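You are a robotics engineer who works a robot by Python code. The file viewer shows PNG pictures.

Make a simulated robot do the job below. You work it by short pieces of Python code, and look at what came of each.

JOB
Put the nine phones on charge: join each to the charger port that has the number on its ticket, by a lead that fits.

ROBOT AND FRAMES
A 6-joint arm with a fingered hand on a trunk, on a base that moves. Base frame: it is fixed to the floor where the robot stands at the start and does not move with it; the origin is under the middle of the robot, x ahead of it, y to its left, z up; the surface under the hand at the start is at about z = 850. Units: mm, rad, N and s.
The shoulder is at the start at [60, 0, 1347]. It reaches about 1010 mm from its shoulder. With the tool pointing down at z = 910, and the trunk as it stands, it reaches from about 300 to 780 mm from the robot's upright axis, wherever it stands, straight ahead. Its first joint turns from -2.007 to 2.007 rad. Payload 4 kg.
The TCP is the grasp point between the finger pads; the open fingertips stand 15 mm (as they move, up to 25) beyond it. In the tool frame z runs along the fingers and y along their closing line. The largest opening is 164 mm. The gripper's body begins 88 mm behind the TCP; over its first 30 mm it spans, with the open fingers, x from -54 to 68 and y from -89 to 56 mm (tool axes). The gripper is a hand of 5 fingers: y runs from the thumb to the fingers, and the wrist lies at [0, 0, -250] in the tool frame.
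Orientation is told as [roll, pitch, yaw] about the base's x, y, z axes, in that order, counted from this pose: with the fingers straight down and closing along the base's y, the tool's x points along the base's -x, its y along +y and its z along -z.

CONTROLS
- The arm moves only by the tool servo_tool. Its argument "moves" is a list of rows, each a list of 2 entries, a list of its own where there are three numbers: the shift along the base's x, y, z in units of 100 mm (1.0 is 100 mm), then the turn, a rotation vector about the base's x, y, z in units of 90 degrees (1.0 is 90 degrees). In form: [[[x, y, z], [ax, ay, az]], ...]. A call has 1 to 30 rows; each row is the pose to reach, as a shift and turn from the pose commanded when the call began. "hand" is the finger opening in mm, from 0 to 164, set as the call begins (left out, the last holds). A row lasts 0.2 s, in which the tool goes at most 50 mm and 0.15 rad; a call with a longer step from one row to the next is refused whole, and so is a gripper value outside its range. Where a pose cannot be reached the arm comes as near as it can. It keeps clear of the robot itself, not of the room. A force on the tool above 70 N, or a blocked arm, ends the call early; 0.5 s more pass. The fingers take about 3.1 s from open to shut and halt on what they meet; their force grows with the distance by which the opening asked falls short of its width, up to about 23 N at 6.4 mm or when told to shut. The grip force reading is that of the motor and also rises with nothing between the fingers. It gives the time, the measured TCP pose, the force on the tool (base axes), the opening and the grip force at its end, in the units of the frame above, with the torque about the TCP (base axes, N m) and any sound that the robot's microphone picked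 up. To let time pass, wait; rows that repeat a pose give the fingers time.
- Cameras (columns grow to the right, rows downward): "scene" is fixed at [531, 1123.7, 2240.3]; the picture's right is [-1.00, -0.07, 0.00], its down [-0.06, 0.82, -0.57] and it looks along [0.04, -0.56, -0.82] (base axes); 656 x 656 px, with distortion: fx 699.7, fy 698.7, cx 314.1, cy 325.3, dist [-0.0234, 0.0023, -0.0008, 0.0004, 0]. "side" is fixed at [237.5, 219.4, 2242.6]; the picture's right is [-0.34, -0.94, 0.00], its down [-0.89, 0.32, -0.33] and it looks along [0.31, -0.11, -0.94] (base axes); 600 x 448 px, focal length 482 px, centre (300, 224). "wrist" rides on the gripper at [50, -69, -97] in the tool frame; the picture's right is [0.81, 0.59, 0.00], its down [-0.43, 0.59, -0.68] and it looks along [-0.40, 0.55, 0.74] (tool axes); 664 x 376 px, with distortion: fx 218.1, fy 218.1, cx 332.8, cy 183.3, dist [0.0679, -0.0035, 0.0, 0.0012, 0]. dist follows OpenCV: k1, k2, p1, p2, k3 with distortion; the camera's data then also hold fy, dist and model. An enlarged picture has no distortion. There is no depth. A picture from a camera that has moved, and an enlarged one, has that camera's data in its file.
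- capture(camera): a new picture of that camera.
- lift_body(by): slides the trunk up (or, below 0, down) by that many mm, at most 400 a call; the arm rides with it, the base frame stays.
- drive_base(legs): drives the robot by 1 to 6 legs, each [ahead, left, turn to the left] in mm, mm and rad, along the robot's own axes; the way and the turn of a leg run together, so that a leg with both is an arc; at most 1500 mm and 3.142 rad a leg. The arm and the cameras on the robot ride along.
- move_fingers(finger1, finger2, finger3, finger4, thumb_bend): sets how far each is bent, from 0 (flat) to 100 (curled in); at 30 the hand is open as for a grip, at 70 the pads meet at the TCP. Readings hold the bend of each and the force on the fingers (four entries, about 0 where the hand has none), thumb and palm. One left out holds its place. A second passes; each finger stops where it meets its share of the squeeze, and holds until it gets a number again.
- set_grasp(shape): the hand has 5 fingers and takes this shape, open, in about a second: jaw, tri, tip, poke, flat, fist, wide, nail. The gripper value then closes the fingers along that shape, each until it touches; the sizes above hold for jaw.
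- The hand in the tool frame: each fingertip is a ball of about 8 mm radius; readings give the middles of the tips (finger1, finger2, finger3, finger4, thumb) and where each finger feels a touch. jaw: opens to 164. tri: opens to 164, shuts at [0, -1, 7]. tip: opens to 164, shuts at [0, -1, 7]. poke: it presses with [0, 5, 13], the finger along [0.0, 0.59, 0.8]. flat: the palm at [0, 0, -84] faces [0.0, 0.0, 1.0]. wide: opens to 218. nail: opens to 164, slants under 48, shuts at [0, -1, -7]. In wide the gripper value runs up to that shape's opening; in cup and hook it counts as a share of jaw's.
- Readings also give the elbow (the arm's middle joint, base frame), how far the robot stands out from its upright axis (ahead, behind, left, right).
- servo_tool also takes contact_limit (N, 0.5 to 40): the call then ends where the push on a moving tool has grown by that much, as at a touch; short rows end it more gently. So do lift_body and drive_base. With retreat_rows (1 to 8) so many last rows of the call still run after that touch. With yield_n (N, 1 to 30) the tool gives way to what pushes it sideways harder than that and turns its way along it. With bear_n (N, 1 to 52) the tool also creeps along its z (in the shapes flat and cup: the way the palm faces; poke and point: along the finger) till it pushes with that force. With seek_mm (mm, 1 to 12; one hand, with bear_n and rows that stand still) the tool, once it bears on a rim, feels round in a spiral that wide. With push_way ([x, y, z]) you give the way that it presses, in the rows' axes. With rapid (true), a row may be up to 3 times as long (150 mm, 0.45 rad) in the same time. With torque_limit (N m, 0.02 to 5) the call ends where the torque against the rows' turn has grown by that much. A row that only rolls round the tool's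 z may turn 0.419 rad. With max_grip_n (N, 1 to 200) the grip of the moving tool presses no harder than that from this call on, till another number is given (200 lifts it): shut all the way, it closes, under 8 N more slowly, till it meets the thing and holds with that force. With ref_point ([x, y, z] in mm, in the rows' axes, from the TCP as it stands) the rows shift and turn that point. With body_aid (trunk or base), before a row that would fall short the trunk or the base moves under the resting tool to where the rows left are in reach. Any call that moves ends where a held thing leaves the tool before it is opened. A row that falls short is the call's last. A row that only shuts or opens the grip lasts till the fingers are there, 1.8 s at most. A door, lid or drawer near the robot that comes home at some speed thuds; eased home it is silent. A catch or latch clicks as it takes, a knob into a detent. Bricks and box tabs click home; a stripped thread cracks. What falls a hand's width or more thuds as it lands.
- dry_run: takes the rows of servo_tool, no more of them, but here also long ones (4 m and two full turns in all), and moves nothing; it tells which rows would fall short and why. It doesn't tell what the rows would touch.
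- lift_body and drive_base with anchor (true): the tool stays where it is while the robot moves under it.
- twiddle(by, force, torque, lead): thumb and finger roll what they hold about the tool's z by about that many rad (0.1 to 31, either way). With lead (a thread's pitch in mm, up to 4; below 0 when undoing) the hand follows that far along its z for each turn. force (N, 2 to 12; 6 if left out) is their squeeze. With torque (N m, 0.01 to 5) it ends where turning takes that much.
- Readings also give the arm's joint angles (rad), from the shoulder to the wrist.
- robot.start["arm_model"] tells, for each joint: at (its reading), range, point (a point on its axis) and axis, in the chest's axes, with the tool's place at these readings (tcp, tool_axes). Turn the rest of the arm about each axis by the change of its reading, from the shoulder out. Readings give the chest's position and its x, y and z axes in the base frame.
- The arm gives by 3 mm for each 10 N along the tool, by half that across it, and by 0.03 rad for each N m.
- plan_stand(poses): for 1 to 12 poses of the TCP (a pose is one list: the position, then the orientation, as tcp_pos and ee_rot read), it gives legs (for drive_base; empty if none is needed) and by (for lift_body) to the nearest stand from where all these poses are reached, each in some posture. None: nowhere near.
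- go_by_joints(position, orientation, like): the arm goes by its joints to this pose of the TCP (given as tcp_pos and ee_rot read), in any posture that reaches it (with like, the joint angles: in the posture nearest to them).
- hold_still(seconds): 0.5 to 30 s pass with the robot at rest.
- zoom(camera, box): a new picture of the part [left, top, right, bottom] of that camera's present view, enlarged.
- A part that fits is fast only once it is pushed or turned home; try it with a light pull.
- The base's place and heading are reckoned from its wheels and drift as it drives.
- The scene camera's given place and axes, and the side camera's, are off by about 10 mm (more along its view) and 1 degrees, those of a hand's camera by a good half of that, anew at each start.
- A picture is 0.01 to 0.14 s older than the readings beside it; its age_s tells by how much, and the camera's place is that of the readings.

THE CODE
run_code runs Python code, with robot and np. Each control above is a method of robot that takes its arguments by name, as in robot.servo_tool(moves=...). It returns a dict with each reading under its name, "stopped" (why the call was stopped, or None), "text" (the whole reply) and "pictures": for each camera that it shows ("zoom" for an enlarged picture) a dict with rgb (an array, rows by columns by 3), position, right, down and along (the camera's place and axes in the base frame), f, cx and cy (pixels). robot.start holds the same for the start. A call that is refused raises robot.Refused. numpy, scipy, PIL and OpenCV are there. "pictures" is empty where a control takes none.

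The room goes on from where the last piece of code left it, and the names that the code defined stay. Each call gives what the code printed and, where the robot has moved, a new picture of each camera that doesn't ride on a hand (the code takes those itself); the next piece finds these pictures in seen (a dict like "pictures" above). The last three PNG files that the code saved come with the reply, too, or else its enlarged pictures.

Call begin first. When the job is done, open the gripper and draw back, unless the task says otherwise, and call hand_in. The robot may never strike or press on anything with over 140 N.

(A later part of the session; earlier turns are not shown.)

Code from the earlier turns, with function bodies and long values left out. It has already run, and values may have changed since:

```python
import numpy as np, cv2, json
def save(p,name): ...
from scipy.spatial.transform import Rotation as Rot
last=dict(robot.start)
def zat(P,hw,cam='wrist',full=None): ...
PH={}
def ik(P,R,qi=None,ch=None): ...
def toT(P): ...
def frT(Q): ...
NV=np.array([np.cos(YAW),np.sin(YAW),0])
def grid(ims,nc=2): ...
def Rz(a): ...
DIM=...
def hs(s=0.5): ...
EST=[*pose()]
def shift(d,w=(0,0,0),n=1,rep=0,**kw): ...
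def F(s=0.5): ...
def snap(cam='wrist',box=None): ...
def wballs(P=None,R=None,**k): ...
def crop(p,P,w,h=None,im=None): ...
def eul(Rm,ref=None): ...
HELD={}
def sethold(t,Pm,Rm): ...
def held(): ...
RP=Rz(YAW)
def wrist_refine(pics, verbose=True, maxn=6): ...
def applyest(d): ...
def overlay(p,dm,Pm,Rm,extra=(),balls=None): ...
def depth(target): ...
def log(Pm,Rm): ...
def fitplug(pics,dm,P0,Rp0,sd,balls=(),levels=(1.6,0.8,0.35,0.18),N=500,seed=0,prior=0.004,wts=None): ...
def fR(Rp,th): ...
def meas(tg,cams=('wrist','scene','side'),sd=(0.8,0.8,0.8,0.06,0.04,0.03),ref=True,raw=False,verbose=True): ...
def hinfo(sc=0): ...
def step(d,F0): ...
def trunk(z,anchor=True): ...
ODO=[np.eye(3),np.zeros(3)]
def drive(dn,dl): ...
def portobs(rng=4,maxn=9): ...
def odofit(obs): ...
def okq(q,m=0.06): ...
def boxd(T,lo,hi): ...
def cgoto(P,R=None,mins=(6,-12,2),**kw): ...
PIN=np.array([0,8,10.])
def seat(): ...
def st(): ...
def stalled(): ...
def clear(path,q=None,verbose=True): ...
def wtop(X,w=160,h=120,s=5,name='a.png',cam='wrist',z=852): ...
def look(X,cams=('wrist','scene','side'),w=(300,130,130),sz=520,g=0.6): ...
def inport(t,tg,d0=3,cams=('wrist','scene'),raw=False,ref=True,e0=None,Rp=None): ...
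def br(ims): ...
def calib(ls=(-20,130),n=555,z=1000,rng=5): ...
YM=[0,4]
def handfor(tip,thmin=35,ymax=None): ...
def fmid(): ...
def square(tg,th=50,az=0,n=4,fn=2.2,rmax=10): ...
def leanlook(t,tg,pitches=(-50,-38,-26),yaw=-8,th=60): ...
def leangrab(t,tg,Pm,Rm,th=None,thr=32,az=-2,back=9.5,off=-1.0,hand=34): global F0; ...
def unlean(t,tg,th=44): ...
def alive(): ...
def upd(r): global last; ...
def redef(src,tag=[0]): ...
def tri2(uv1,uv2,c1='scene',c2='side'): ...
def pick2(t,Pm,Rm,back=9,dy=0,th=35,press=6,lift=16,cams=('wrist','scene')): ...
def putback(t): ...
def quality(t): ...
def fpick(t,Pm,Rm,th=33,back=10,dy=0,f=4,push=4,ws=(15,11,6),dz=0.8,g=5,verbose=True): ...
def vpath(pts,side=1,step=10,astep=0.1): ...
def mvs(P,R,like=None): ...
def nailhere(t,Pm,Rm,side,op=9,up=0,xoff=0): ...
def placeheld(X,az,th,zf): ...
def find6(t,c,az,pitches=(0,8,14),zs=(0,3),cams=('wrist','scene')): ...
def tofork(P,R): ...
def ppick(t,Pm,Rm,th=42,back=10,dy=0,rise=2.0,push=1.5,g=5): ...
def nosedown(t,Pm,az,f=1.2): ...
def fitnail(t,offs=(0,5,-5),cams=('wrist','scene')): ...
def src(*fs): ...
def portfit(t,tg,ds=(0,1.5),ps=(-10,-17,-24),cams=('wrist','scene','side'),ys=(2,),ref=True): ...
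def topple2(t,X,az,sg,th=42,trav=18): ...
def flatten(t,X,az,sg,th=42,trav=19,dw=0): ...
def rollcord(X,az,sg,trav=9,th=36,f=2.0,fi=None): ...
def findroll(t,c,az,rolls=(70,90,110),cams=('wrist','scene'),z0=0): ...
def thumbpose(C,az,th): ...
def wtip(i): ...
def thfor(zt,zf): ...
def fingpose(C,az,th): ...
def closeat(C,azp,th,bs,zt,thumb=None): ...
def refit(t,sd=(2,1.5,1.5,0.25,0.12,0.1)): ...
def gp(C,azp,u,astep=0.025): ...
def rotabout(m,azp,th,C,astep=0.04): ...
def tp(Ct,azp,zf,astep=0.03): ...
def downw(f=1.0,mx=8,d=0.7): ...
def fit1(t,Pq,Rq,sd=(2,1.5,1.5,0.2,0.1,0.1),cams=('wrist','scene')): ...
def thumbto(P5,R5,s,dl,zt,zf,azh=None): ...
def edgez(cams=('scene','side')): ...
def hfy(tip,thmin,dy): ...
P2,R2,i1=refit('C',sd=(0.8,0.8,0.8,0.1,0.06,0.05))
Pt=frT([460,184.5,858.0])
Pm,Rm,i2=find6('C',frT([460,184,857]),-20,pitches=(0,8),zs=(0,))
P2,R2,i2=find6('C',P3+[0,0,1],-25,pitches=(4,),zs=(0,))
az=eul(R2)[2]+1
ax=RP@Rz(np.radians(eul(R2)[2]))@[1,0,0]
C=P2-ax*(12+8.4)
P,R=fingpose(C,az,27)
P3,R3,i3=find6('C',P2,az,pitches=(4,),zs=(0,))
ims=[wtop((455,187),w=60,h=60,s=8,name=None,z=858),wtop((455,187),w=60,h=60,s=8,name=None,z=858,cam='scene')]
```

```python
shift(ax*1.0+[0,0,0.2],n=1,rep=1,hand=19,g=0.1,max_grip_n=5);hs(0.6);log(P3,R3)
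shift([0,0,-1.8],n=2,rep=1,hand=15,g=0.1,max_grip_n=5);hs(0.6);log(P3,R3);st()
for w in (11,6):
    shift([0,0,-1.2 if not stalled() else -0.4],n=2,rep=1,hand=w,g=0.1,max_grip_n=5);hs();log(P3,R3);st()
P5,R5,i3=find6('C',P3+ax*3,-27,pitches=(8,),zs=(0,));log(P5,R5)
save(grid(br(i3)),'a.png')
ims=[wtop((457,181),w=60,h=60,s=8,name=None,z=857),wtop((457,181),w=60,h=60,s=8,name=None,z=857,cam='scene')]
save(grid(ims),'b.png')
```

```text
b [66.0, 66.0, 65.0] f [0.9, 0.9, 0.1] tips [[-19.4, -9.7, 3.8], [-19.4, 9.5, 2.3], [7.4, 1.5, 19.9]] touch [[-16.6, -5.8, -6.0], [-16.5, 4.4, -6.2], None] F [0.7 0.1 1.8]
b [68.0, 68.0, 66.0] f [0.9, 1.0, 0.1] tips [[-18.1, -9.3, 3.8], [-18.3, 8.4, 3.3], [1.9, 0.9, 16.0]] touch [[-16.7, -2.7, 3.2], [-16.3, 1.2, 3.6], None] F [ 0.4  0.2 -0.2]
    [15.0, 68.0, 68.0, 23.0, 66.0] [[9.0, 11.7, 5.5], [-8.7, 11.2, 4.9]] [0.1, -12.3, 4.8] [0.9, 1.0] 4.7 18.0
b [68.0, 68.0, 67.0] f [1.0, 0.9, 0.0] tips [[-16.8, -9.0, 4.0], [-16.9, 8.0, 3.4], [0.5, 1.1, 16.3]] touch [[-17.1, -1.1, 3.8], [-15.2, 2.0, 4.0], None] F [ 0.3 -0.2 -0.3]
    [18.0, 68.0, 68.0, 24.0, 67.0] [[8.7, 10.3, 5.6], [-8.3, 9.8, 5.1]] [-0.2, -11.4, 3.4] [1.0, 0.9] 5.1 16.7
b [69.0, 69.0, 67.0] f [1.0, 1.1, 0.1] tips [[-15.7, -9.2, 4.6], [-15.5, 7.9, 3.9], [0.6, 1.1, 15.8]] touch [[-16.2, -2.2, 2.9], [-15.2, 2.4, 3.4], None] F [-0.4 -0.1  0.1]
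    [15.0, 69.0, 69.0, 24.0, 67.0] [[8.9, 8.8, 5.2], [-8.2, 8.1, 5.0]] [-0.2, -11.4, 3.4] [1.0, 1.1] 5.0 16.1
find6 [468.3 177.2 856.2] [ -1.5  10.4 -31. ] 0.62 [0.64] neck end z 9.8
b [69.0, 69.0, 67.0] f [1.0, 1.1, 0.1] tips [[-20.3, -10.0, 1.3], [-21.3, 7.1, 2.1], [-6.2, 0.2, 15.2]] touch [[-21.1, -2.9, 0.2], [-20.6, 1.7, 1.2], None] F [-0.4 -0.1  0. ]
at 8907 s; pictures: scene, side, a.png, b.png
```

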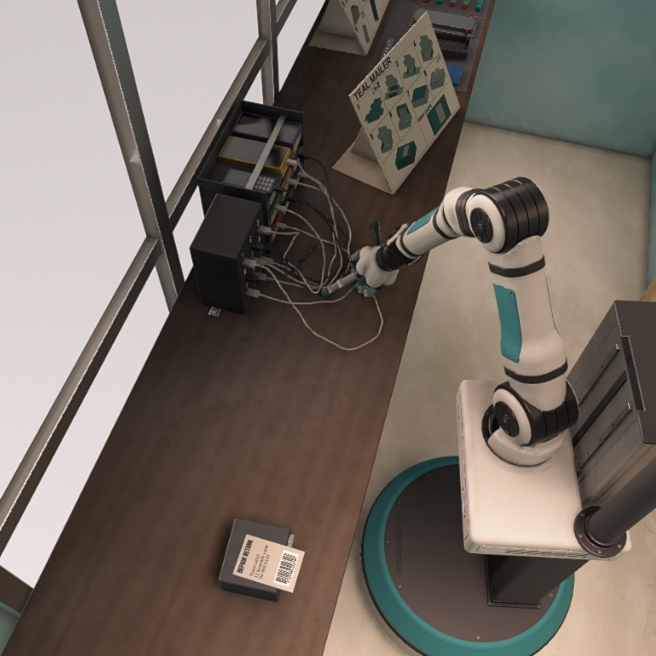

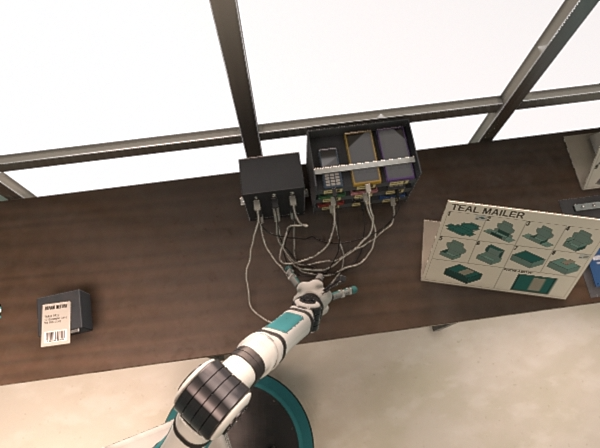

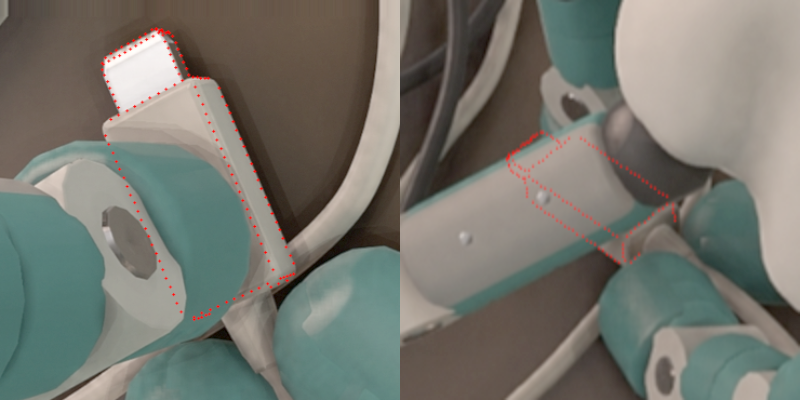

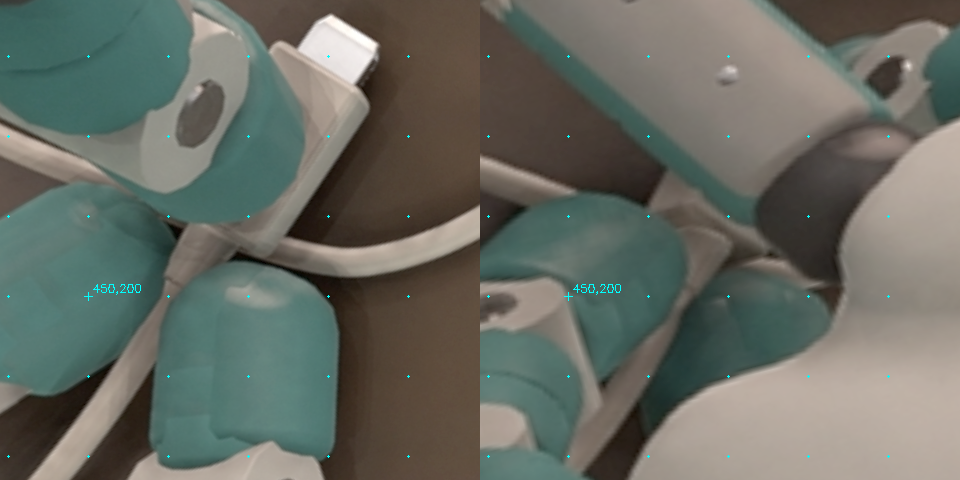

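```python
sethold('C',P5,R5)
shift([0,0,14],n=3,rep=1);hs();st()
slidez((450,185),2,42,915,step=5);st()
P2,R2,i1=refit('C');P2,R2,i2=refit('C',sd=(0.8,0.8,0.8,0.1,0.06,0.05));hinfo();seat()
save(grid(br(i2)),'a.png');save(grid(look(EST[0]+EST[1]@[0,0,15],w=(260,200),cams=('wrist','scene'),g=0.7)),'b.png')
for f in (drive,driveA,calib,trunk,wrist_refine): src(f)
print(toT(np.r_[BASE[:2],0]) if 'BASE' in globals() else '')
```

```text
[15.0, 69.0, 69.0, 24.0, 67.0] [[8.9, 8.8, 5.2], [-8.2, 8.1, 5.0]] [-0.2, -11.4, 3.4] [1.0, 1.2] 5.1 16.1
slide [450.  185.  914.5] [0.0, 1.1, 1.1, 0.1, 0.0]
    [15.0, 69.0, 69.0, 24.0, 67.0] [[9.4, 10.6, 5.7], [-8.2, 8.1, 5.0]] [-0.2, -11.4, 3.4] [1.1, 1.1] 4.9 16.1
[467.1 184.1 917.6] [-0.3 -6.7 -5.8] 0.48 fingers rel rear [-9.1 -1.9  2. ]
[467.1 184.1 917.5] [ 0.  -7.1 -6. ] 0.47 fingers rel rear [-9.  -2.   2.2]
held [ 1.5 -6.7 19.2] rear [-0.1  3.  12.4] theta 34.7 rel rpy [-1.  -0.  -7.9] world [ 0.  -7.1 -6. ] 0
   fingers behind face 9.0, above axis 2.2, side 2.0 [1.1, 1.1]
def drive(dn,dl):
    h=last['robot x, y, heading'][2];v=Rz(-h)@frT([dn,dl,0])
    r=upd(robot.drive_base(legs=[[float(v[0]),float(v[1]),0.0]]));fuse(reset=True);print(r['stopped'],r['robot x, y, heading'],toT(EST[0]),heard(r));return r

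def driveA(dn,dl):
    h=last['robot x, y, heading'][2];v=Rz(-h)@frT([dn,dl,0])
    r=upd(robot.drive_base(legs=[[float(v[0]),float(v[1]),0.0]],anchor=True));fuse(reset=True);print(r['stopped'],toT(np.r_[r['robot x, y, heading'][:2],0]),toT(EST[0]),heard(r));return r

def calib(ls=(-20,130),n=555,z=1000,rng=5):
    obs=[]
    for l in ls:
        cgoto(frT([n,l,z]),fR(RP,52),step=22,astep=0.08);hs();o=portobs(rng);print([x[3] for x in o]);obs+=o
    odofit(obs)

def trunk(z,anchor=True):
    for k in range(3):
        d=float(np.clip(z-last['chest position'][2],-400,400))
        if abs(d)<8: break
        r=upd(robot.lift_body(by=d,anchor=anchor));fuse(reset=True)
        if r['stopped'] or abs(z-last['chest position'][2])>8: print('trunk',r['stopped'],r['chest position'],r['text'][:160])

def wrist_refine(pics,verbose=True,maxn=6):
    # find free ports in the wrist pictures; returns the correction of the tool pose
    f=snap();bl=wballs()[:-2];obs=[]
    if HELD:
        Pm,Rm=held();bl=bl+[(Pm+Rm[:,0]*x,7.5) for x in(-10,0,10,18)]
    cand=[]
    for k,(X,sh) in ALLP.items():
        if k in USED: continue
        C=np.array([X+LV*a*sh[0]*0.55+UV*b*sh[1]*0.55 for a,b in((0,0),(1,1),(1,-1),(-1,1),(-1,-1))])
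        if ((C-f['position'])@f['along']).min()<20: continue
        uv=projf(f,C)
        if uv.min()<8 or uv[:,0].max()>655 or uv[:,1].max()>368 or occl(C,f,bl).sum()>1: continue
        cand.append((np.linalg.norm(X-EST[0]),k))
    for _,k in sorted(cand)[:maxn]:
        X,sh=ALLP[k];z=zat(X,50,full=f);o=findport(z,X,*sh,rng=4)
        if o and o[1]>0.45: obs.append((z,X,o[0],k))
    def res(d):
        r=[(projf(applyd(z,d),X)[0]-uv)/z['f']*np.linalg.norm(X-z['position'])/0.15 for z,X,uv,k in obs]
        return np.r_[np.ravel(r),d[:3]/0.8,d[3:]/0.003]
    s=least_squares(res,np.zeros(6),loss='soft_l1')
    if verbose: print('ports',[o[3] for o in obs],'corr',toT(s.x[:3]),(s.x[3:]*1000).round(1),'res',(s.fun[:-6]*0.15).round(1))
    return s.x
at 8921 s; pictures: scene, side, a.png, b.png
```

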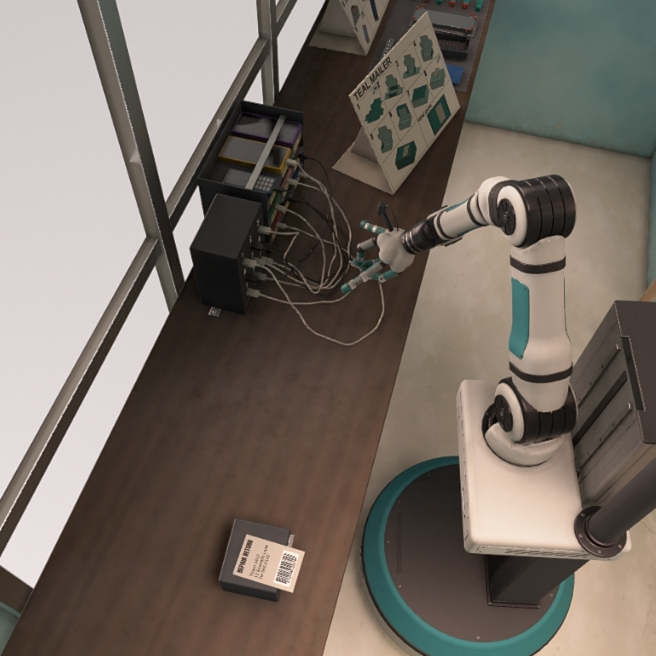

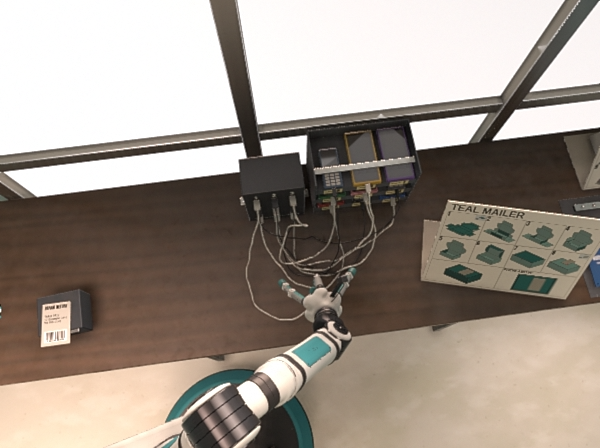

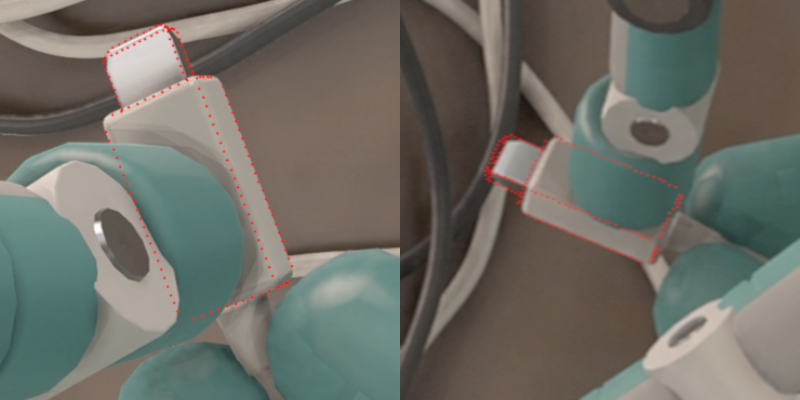

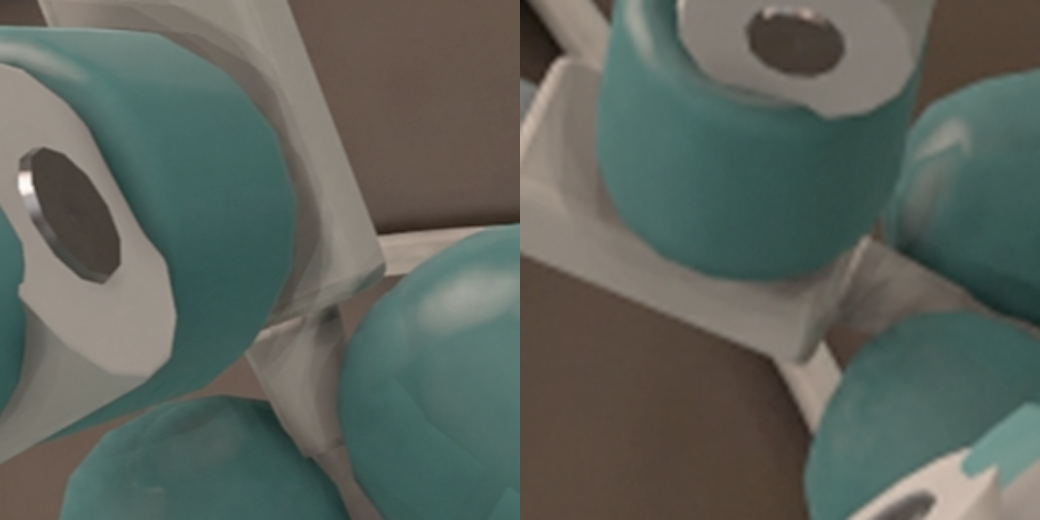

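```python
shift([0,0,0],rep=2,hand=3,max_grip_n=6.5);hs(1);st()
slidez((470,175),14,42,975,step=6);st()
P2,R2,i2=refit('C',sd=(1,1,1,0.1,0.08,0.08));hinfo();seat();Pw=P2.copy();HP=HELD['P'].copy();HR=HELD['R'].copy()
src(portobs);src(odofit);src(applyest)
r=driveA(0,-150);hs();st();print(np.round(last['joint angles'],2),last['chest position'])
Pq,Rq=held();pics=[zat(Pq,28,k) for k in('scene','side')]
P3,R3,sc,mu=fitplug(pics,DIM['C'],Pq,Rq,(3,3,3,0.03,0.03,0.03),balls=wballs()[:-2],levels=(1.0,0.5,0.25),N=400,prior=0.002)
print('pred',toT(Pq).round(1),'seen',toT(P3).round(1),sc)
save(grid(br(i2+[cv2.resize(crop(p,P3,200,im=overlay(p,DIM['C'],P3,R3)),(400,400)) for p in pics])),'a.png')
```

```text
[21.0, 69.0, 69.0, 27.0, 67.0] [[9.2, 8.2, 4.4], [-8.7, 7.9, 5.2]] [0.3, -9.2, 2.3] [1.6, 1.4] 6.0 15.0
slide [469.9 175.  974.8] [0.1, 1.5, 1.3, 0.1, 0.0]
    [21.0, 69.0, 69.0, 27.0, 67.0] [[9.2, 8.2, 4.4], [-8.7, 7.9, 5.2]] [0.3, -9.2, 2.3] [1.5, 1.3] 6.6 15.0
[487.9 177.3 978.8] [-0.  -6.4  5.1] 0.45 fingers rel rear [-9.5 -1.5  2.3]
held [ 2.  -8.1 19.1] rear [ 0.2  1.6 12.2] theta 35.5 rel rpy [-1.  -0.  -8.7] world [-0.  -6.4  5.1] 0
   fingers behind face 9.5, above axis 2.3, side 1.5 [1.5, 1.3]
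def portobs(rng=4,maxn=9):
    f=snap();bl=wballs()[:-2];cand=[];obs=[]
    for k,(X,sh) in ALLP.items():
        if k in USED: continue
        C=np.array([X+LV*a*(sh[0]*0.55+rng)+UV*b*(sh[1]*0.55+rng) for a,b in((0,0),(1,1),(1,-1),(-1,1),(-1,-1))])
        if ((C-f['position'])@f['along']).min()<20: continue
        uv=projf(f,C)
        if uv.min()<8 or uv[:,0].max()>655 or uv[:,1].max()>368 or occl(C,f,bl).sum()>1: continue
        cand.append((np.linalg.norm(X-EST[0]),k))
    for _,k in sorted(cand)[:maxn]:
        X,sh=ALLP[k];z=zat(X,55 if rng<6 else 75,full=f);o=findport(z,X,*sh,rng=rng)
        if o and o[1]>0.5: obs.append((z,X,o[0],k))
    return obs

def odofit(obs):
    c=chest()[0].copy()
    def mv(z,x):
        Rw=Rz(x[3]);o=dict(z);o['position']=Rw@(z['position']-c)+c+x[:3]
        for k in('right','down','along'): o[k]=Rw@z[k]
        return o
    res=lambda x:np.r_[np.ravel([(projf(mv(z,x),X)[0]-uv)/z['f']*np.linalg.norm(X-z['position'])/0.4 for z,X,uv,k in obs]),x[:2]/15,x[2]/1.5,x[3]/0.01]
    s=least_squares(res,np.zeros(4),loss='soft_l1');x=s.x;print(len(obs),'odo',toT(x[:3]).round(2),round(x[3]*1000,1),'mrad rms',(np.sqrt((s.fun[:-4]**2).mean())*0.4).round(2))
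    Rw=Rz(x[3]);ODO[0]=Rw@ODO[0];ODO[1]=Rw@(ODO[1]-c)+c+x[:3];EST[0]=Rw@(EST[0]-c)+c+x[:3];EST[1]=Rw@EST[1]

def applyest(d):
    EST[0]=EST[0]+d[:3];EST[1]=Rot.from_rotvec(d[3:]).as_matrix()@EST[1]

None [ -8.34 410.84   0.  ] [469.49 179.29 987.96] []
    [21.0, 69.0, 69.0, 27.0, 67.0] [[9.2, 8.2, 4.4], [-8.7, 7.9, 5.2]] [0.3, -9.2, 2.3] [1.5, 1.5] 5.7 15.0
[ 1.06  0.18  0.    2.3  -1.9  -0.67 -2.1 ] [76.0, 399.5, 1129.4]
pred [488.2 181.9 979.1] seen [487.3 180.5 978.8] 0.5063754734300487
at 8932 s; pictures: scene, side, a.png
```

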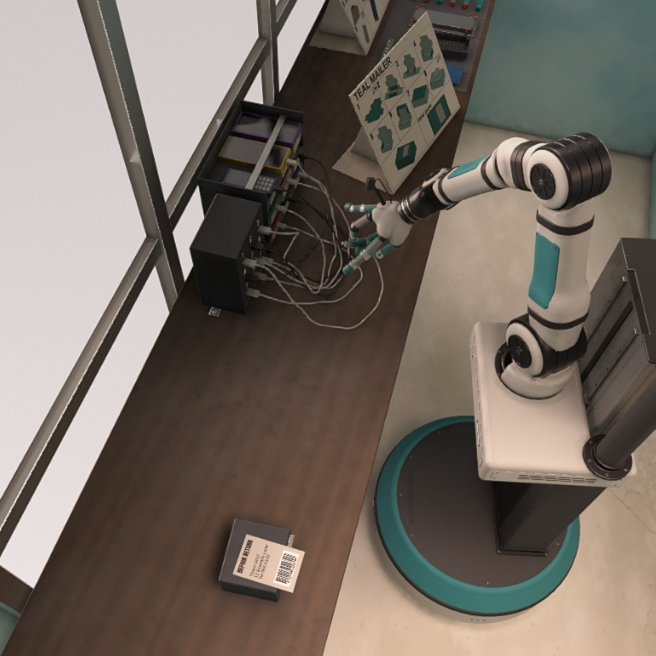

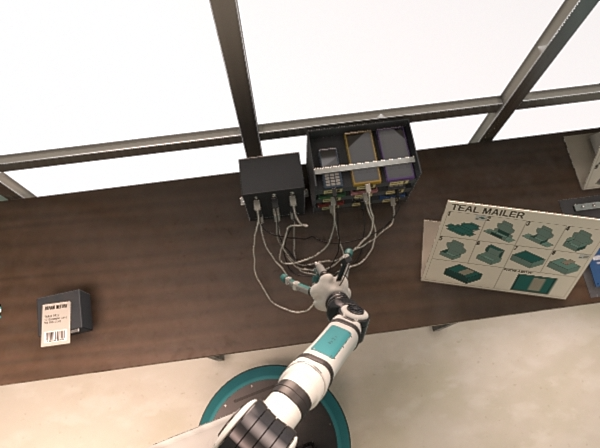

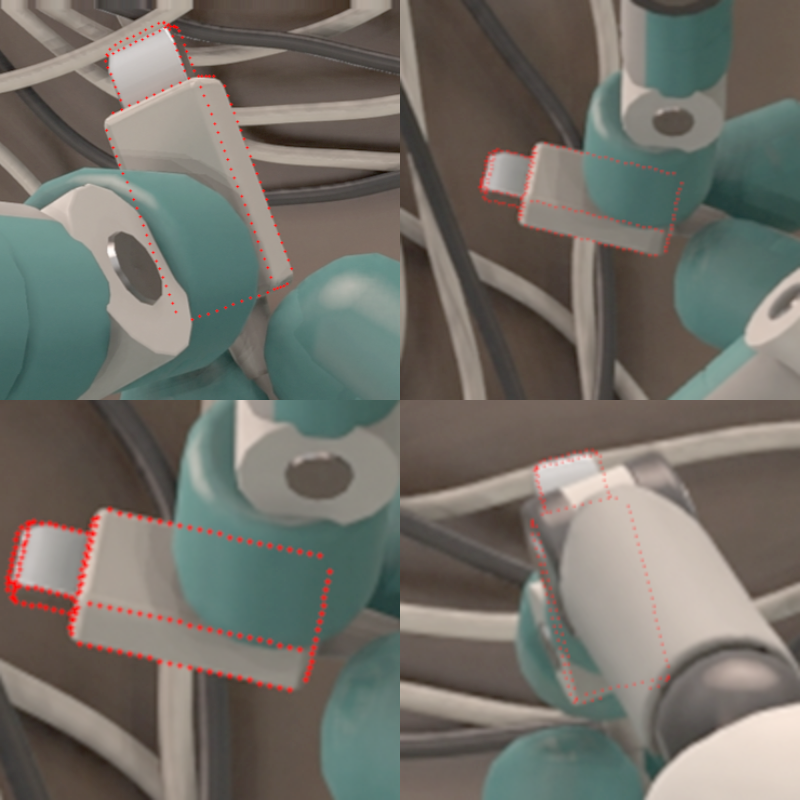

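```python
d=P3-Pq;d[2]=0;ODO[1]=ODO[1]+d;EST[0]=EST[0]+d
tg=PH[1];print(toT(tg))
def pinpose(X,az,th,z):
    R=fR(RP@Rz(np.radians(az)),th);return frT([X[0],X[1],z])-R@PIN,R
route=[((490,150),14,48,1080),((500,110),14,55,1170),((540,20),14,55,1190),((610,-45),14,52,1185),((625,-65),14,45,1110),((630,-78),14,38,1045)]
q=np.array(last['joint angles']);P0,R0_=EST[0].copy(),EST[1].copy()
for X,az,th,z in route:
    P,R=pinpose(X,az,th,z);w=Rot.from_matrix(R@R0_.T).as_rotvec();path=[(P0+(P-P0)*k/6,Rot.from_rotvec(w*k/6).as_matrix()@R0_) for k in range(1,7)]
    m=clear(path,q=q,verbose=False)
    for p_,r_ in path: q,e=ik(p_,r_,q)
    print(X,z,np.round(m),q.round(2),round(e,1),okq(q,0.02),round(np.linalg.norm(np.array([X[0]-20,X[1],z])-[657,324,1014])));P0,R0_=P,R
for az in (0,8,16,24):
  for th in (33,45):
    R=fR(RP@Rz(np.radians(az)),th);P=frT([672,-80,1034])-R@fmid();q2,e=ik(P,R,q);print(az,th,np.round(clear([(P,R)],q=q,verbose=False)),q2.round(2),round(e,1))
save(grid(look(frT([584,-162,1100]),cams=('scene','side'),w=(600,600))),'a.png')
```

```text
[ 693.68  -80.21 1031.77]
(490, 150) 1080 [216. 137. 130.] [ 1.1   0.07  0.    2.17 -2.02 -0.84 -1.89] 0.0 True 264
(500, 110) 1170 [202. 237. 154.] [ 1.19  0.05  0.    2.   -2.02 -1.02 -1.81] 0.0 True 319
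(540, 20) 1190 [137. 313. 189.] [ 1.22  0.29  0.    1.65 -2.09 -1.1  -1.71] 0.0 True 377
(610, -45) 1185 [ 99. 326. 142.] [ 1.17  0.57  0.    1.23 -2.2  -1.13 -1.52] 0.0 True 412
(625, -65) 1110 [ 45. 254.  75.] [ 1.14  0.71  0.    1.13 -2.32 -1.09 -1.48] 0.0 True 404
(630, -78) 1045 [ 19. 189.  27.] [ 1.11  0.83  0.    1.05 -2.45 -1.06 -1.42] 0.0 True 406
0 33 [ 35. 174. -10.] [ 1.02  0.88  0.    0.96 -2.64 -0.93 -1.02] 0.0
0 45 [ 28. 174. -10.] [ 1.06  0.81  0.    1.18 -2.29 -0.77 -1.35] 0.0
8 33 [ 30. 174.  -7.] [ 1.03  0.94  0.    0.86 -2.61 -1.05 -1.15] 0.0
8 45 [ 16. 174.  -2.] [ 1.08  0.87  0.    1.06 -2.3  -0.91 -1.43] 0.0
16 33 [ 21. 174.  -6.] [ 1.05  1.02  0.    0.72 -2.59 -1.18 -1.26] 0.0
16 45 [  6. 174.  -2.] [ 1.1   0.95  0.    0.92 -2.31 -1.07 -1.5 ] 0.0
24 33 [ 15. 174.  -6.] [ 1.06  1.15  0.    0.49 -2.58 -1.34 -1.33] 0.0
24 45 [  0. 174.  -1.] [ 1.11  1.07  0.    0.72 -2.34 -1.23 -1.53] 0.0
at 8932 s; pictures: a.png
```

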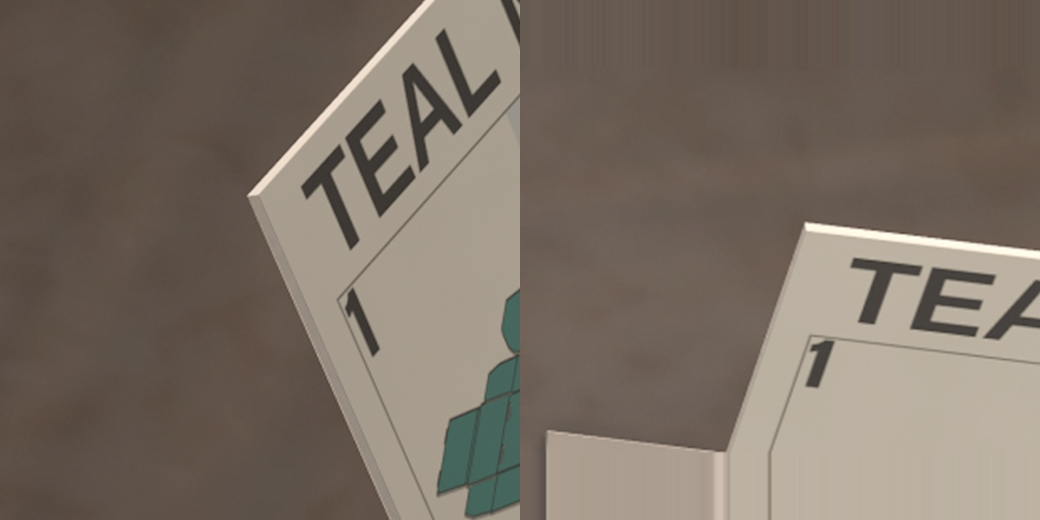

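```python
F0=F(0.5)
for X,az,th,z in route[:4]:
    slidez(X,az,th,z,step=7)
st();print(toT(F(0.5)-F0).round(1))
P2,R2,i2=refit('C',sd=(1.5,1.5,1.5,0.12,0.1,0.1));hinfo();seat()
save(grid(br(i2)),'a.png')
p=snap('scene',[230,110,420,320]);save((255*(p['rgb']/255.)**0.6).astype(np.uint8),'b.png')
```

```text
slide [ 489.   150.1 1080.4] [0.1, 1.6, 1.5, 0.0, 0.0]
slide [ 500.4  110.2 1169.6] [0.0, 1.4, 1.5, 0.0, 0.1]
slide [ 540.    19.7 1190.2] [0.0, 1.5, 1.3, 0.0, 0.0]
slide [ 610.   -45.8 1184.3] [0.0, 1.4, 1.4, 0.0, 0.0]
    [21.0, 69.0, 69.0, 27.0, 67.0] [[9.2, 8.2, 4.4], [-8.7, 7.9, 5.2]] [0.3, -9.2, 2.3] [1.4, 1.4] 6.6 14.9
[-0.2 -0.1 -0.1]
[ 627.4  -43.9 1191. ] [  1.6 -16.7   3.2] 0.47 fingers rel rear [-9.6 -1.9  2.8]
held [ 2.4 -7.9 19.5] rear [ 0.2  1.7 12.8] theta 35.0 rel rpy [ -1.5  -0.  -10.3] world [  1.6 -16.7   3.2] 0
   fingers behind face 9.6, above axis 2.9, side 1.8 [1.4, 1.4]
at 8949 s; pictures: scene, side, a.png, b.png
```

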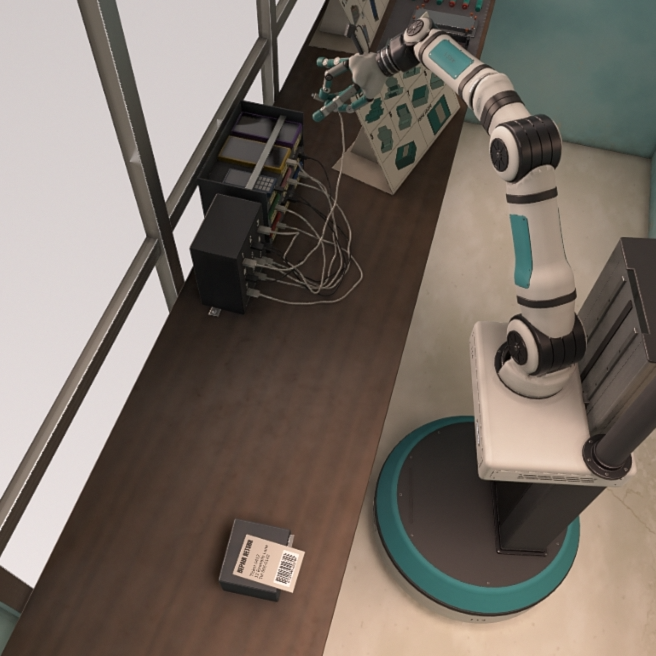

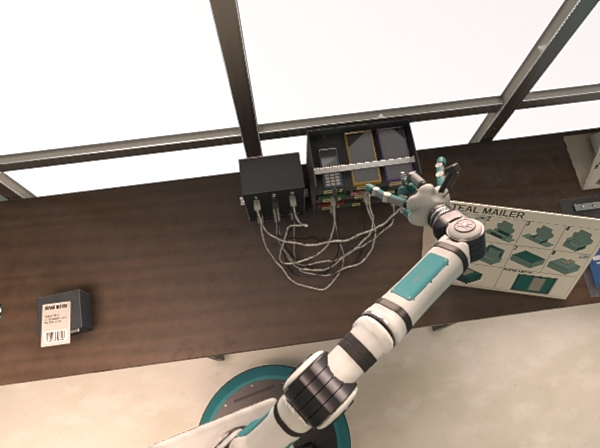

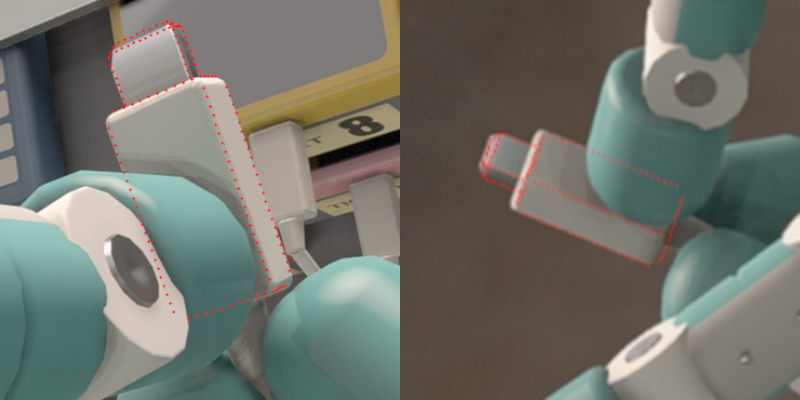

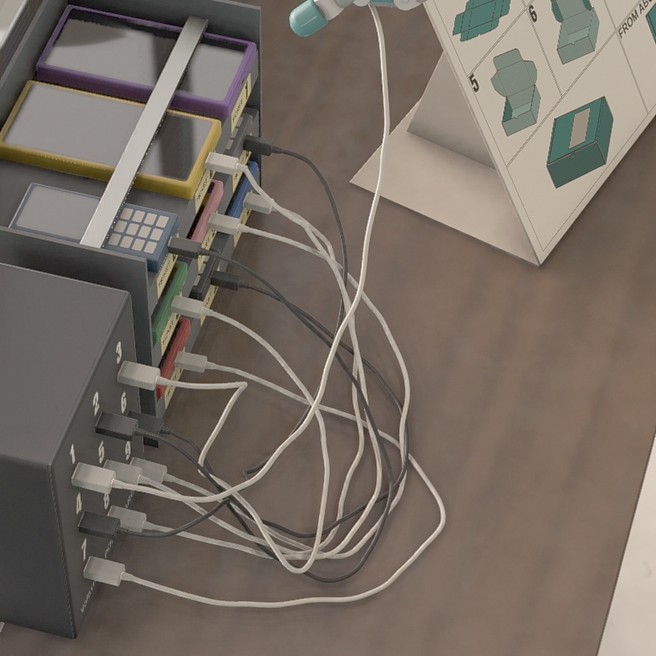

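```python
for X,az,th,z in route[4:]:
    slidez(X,az-2,th,z,step=5)
st();print(toT(F(0.5)-F0).round(1))
o=portobs(6);print(len(o))
ims=meas(tg,cams=('wrist','scene'),sd=(1.5,1.5,1.5,0.12,0.1,0.08),verbose=True);hinfo();seat()
save(grid(br(ims)),'a.png')
p=snap('scene',[230,110,420,320]);save((255*(p['rgb']/255.)**0.6).astype(np.uint8),'b.png');print(YM)
```

```text
slide [ 625.1  -64.7 1110. ] [0.0, 1.5, 1.4, 0.0, 0.0]
slide [ 630.2  -77.9 1045. ] [0.0, 1.5, 1.4, 0.0, 0.1]
    [21.0, 69.0, 69.0, 27.0, 67.0] [[9.2, 8.2, 4.4], [-8.7, 7.9, 5.2]] [0.3, -9.2, 2.3] [1.5, 1.4] 6.2 14.9
[-0.2  0.1 -0.1]
1
ports [('p', 1)] corr [0.98 2.2  0.62] [ 0.2 -0.7  0.8] res [-0. -0.]
tip [-25.42   5.71  17.97] rpy [-2.9 -1.3  1.4] sc 0.51 held [ 3.  -8.4 18.1]
held [ 3.  -8.4 18.1] rear [ 0.8  1.1 11. ] theta 36.7 rel rpy [ -3.1  -0.  -10.6] world [-2.9 -1.3  1.4] 0
   fingers behind face 9.3, above axis 0.8, side 1.2 [1.4, 1.4]
[-3, 4]
at 8958 s; pictures: scene, side, a.png, b.png
```

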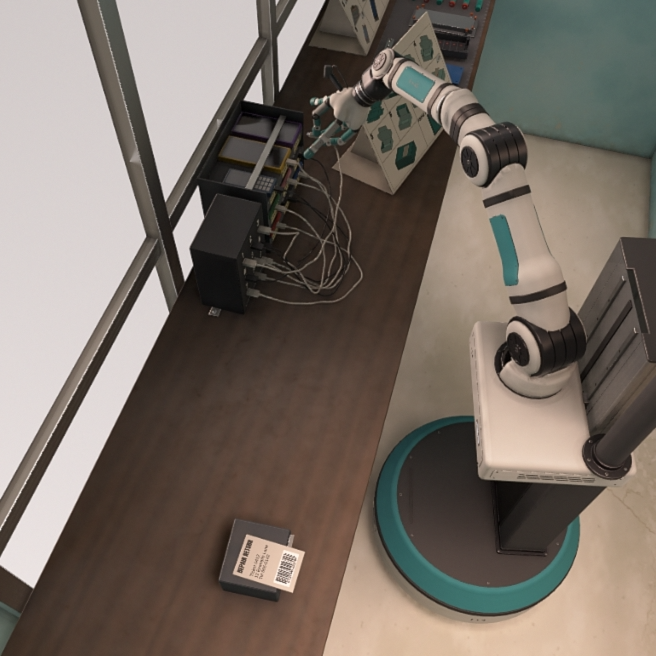

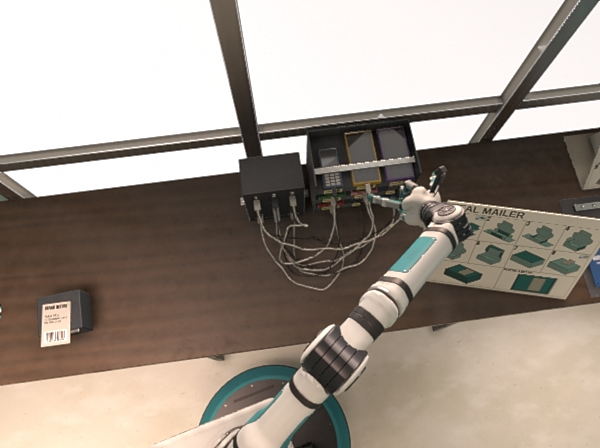

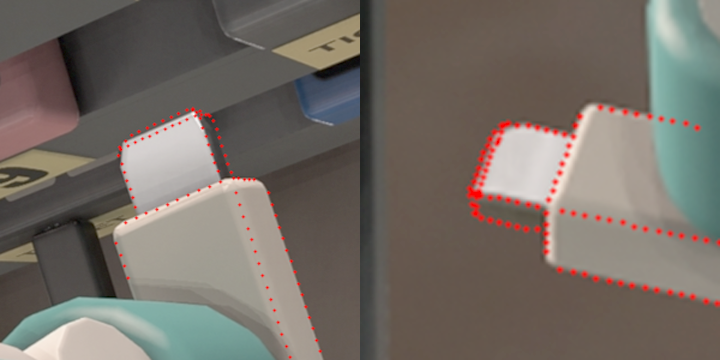

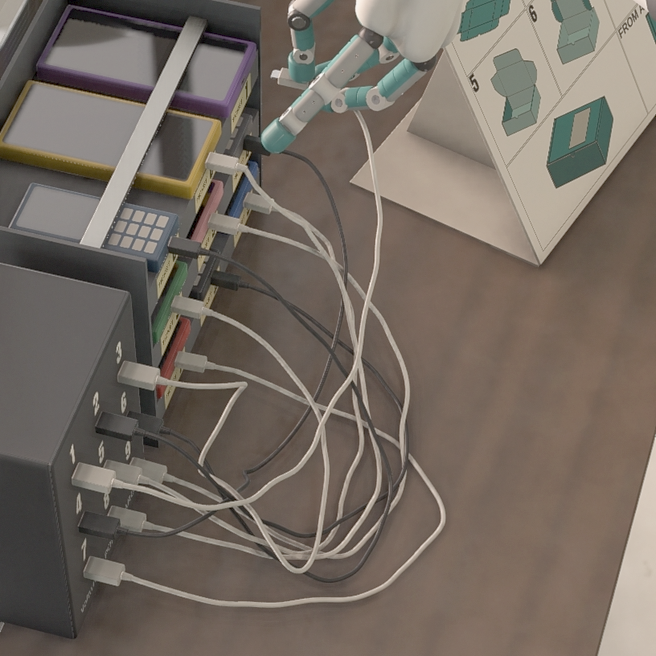

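```python
YM[:]=[-3,14]
for dd in (-4,7,14):
    P,R,_=handfor(tg+dd*NV,33);B=wballs(P,R);Tt=np.array([toT(c) for c,r in B]);rr=np.array([r for c,r in B])
    print(dd,'wall',(boxd(Tt,(693.5,-137,850),(870,-128,1067))-rr).min().round(1),'phones',(boxd(Tt,(693.5,-128,850),(870,150,1040))-rr).min().round(1),np.round(clear([(P,R)],verbose=False)),[toT(P+R@np.array(last['fingertips'][i])).round(0) for i in (0,3)])
P,R,_=handfor(tg-13*NV,33);cgoto(P,R,step=4,astep=0.03,g=0.1,mins=(6,-12,-12));hs(0.6)
ims=meas(tg,cams=('wrist','scene'),sd=(1.2,1,1.5,0.12,0.1,0.06),verbose=True);hinfo();seat();print(alive())
P,R,_=handfor(tg-4.5*NV,33);cgoto(P,R,step=3,astep=0.03,g=0.1,mins=(6,-12,-12));hs(0.6)
for k in range(4):
    i2=meas(tg,cams=('wrist','scene'),sd=(1,1,1,0.07,0.06,0.05),verbose=False);d=depth(tg)
    if np.abs(d[1:]).max()<0.5 and d[0]>-5: break
    shift(frT([(-2.8-d[0])*(1 if d[0]>-2.8 else 0.6),-d[1]*0.75,-d[2]*0.75]),rep=1,g=0.0);hs(0.5)
st();save(grid(br(ims+i2)),'a.png');save(grid(look(tg-3*NV,w=(200,110),cams=('wrist','scene'),g=0.6)),'b.png')
```

```text
-4 wall 20.8 phones 21.7 [ 11. 173.  12.] [array([ 696., -169., 1052.]), array([ 662.,   10., 1059.])]
7 wall 18.0 phones 12.0 [ 12. 173.   2.] [array([ 707., -169., 1052.]), array([ 673.,   10., 1059.])]
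14 wall 17.9 phones 5.3 [ 14. 173.  -4.] [array([ 714., -169., 1052.]), array([ 680.,   10., 1059.])]
ports [('p', 1)] corr [ 0.18 -0.75 -0.22] [-0.   0.1 -0.4] res [ 0. -0.]
tip [-12.76  -0.68  -1.34] rpy [1.2 0.2 0. ] sc 0.51 held [ 2.8 -7.9 19. ]
held [ 2.8 -7.9 19. ] rear [ 0.6  1.5 11.9] theta 36.6 rel rpy [ -1.9  -0.  -10.5] world [1.2 0.2 0. ] 0
   fingers behind face 9.4, above axis 1.8, side 1.5 [1.5, 1.4]
True
tip [-4.61 -0.22  0.19] rpy [-0.7  0.4  0. ] sc 0.43 held [ 2.9 -8.  18.7]
    [21.0, 69.0, 69.0, 27.0, 67.0] [[9.2, 8.2, 4.4], [-8.7, 7.9, 5.2]] [0.3, -9.2, 2.3] [1.5, 1.4] 6.3 14.9
at 8962 s; pictures: scene, side, a.png, b.png
```

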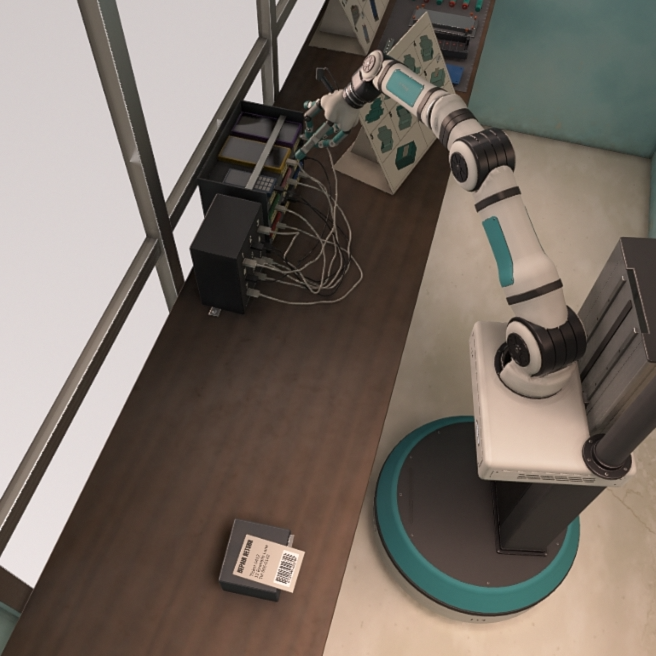

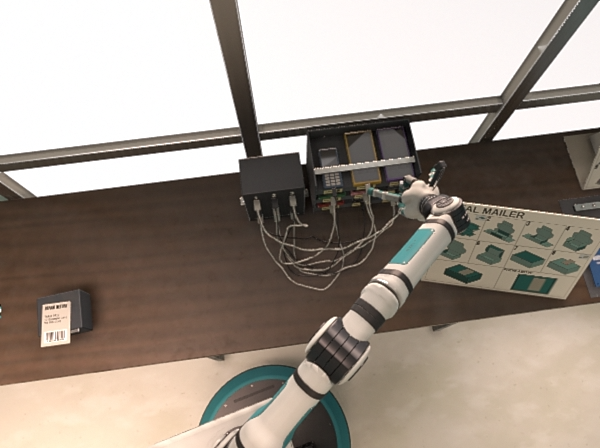

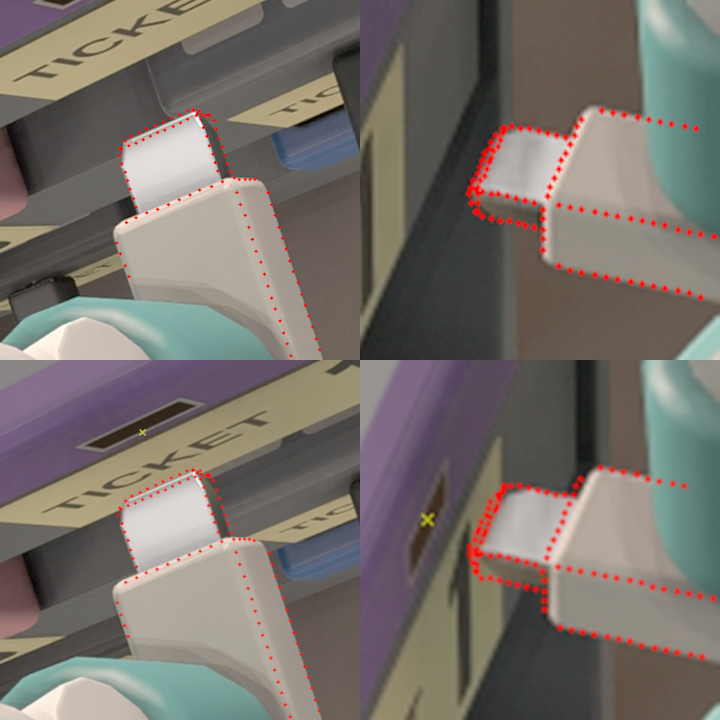

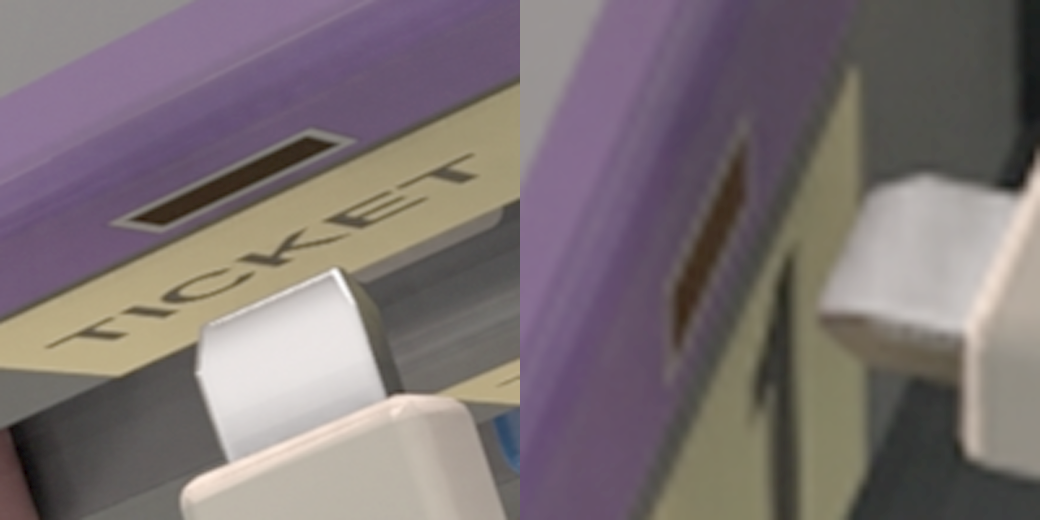

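```python
F0=F(0.6)
step([3.6,0.1,0.15],F0)
i0=look(tg-3*NV,w=(190,110),cams=('wrist','scene'),g=0.6)
for k in range(5):
    Fm,h,r=step([1.2,0,0.1],F0)
    if Fm[0]<-1.5 or h or r['stopped']: break
st();save(grid(i0+look(tg-3*NV,w=(190,110),cams=('wrist','scene'),g=0.6)),'b.png')
i1=inport('C',tg,2,e0=eul(held()[1]),ref=False);seat();save(grid(br(i1)),'a.png')
```

```text
[3.6 0.1 0.2] F [-0.1 -0.4  0.4] [0.0, 1.6, 1.4, 0.1, 0.0] [] 
[1.2 0.  0.1] F [-0.9 -0.2 -0.2] [0.0, 1.7, 1.7, 0.0, 0.0] [] 
[1.2 0.  0.1] F [-1.7 -0.4  0.6] [0.1, 1.8, 1.8, 0.0, 0.1] [] 
    [21.0, 69.0, 69.0, 27.0, 67.0] [[9.1, 8.7, 5.7], [-8.3, 8.7, 5.0]] [-0.1, -8.3, 3.1] [1.8, 1.8] 5.9 13.7
  in port: tip [ 0.3 -0.7 -0.1] rpy [-1.8  1.1 -0.7] [0.42, 0.42] rear [ 0.7  2.5 11.2]
   fingers behind face 8.4, above axis 0.7, side 1.4 [1.8, 1.8]
at 8966 s; pictures: scene, side, b.png, a.png
```

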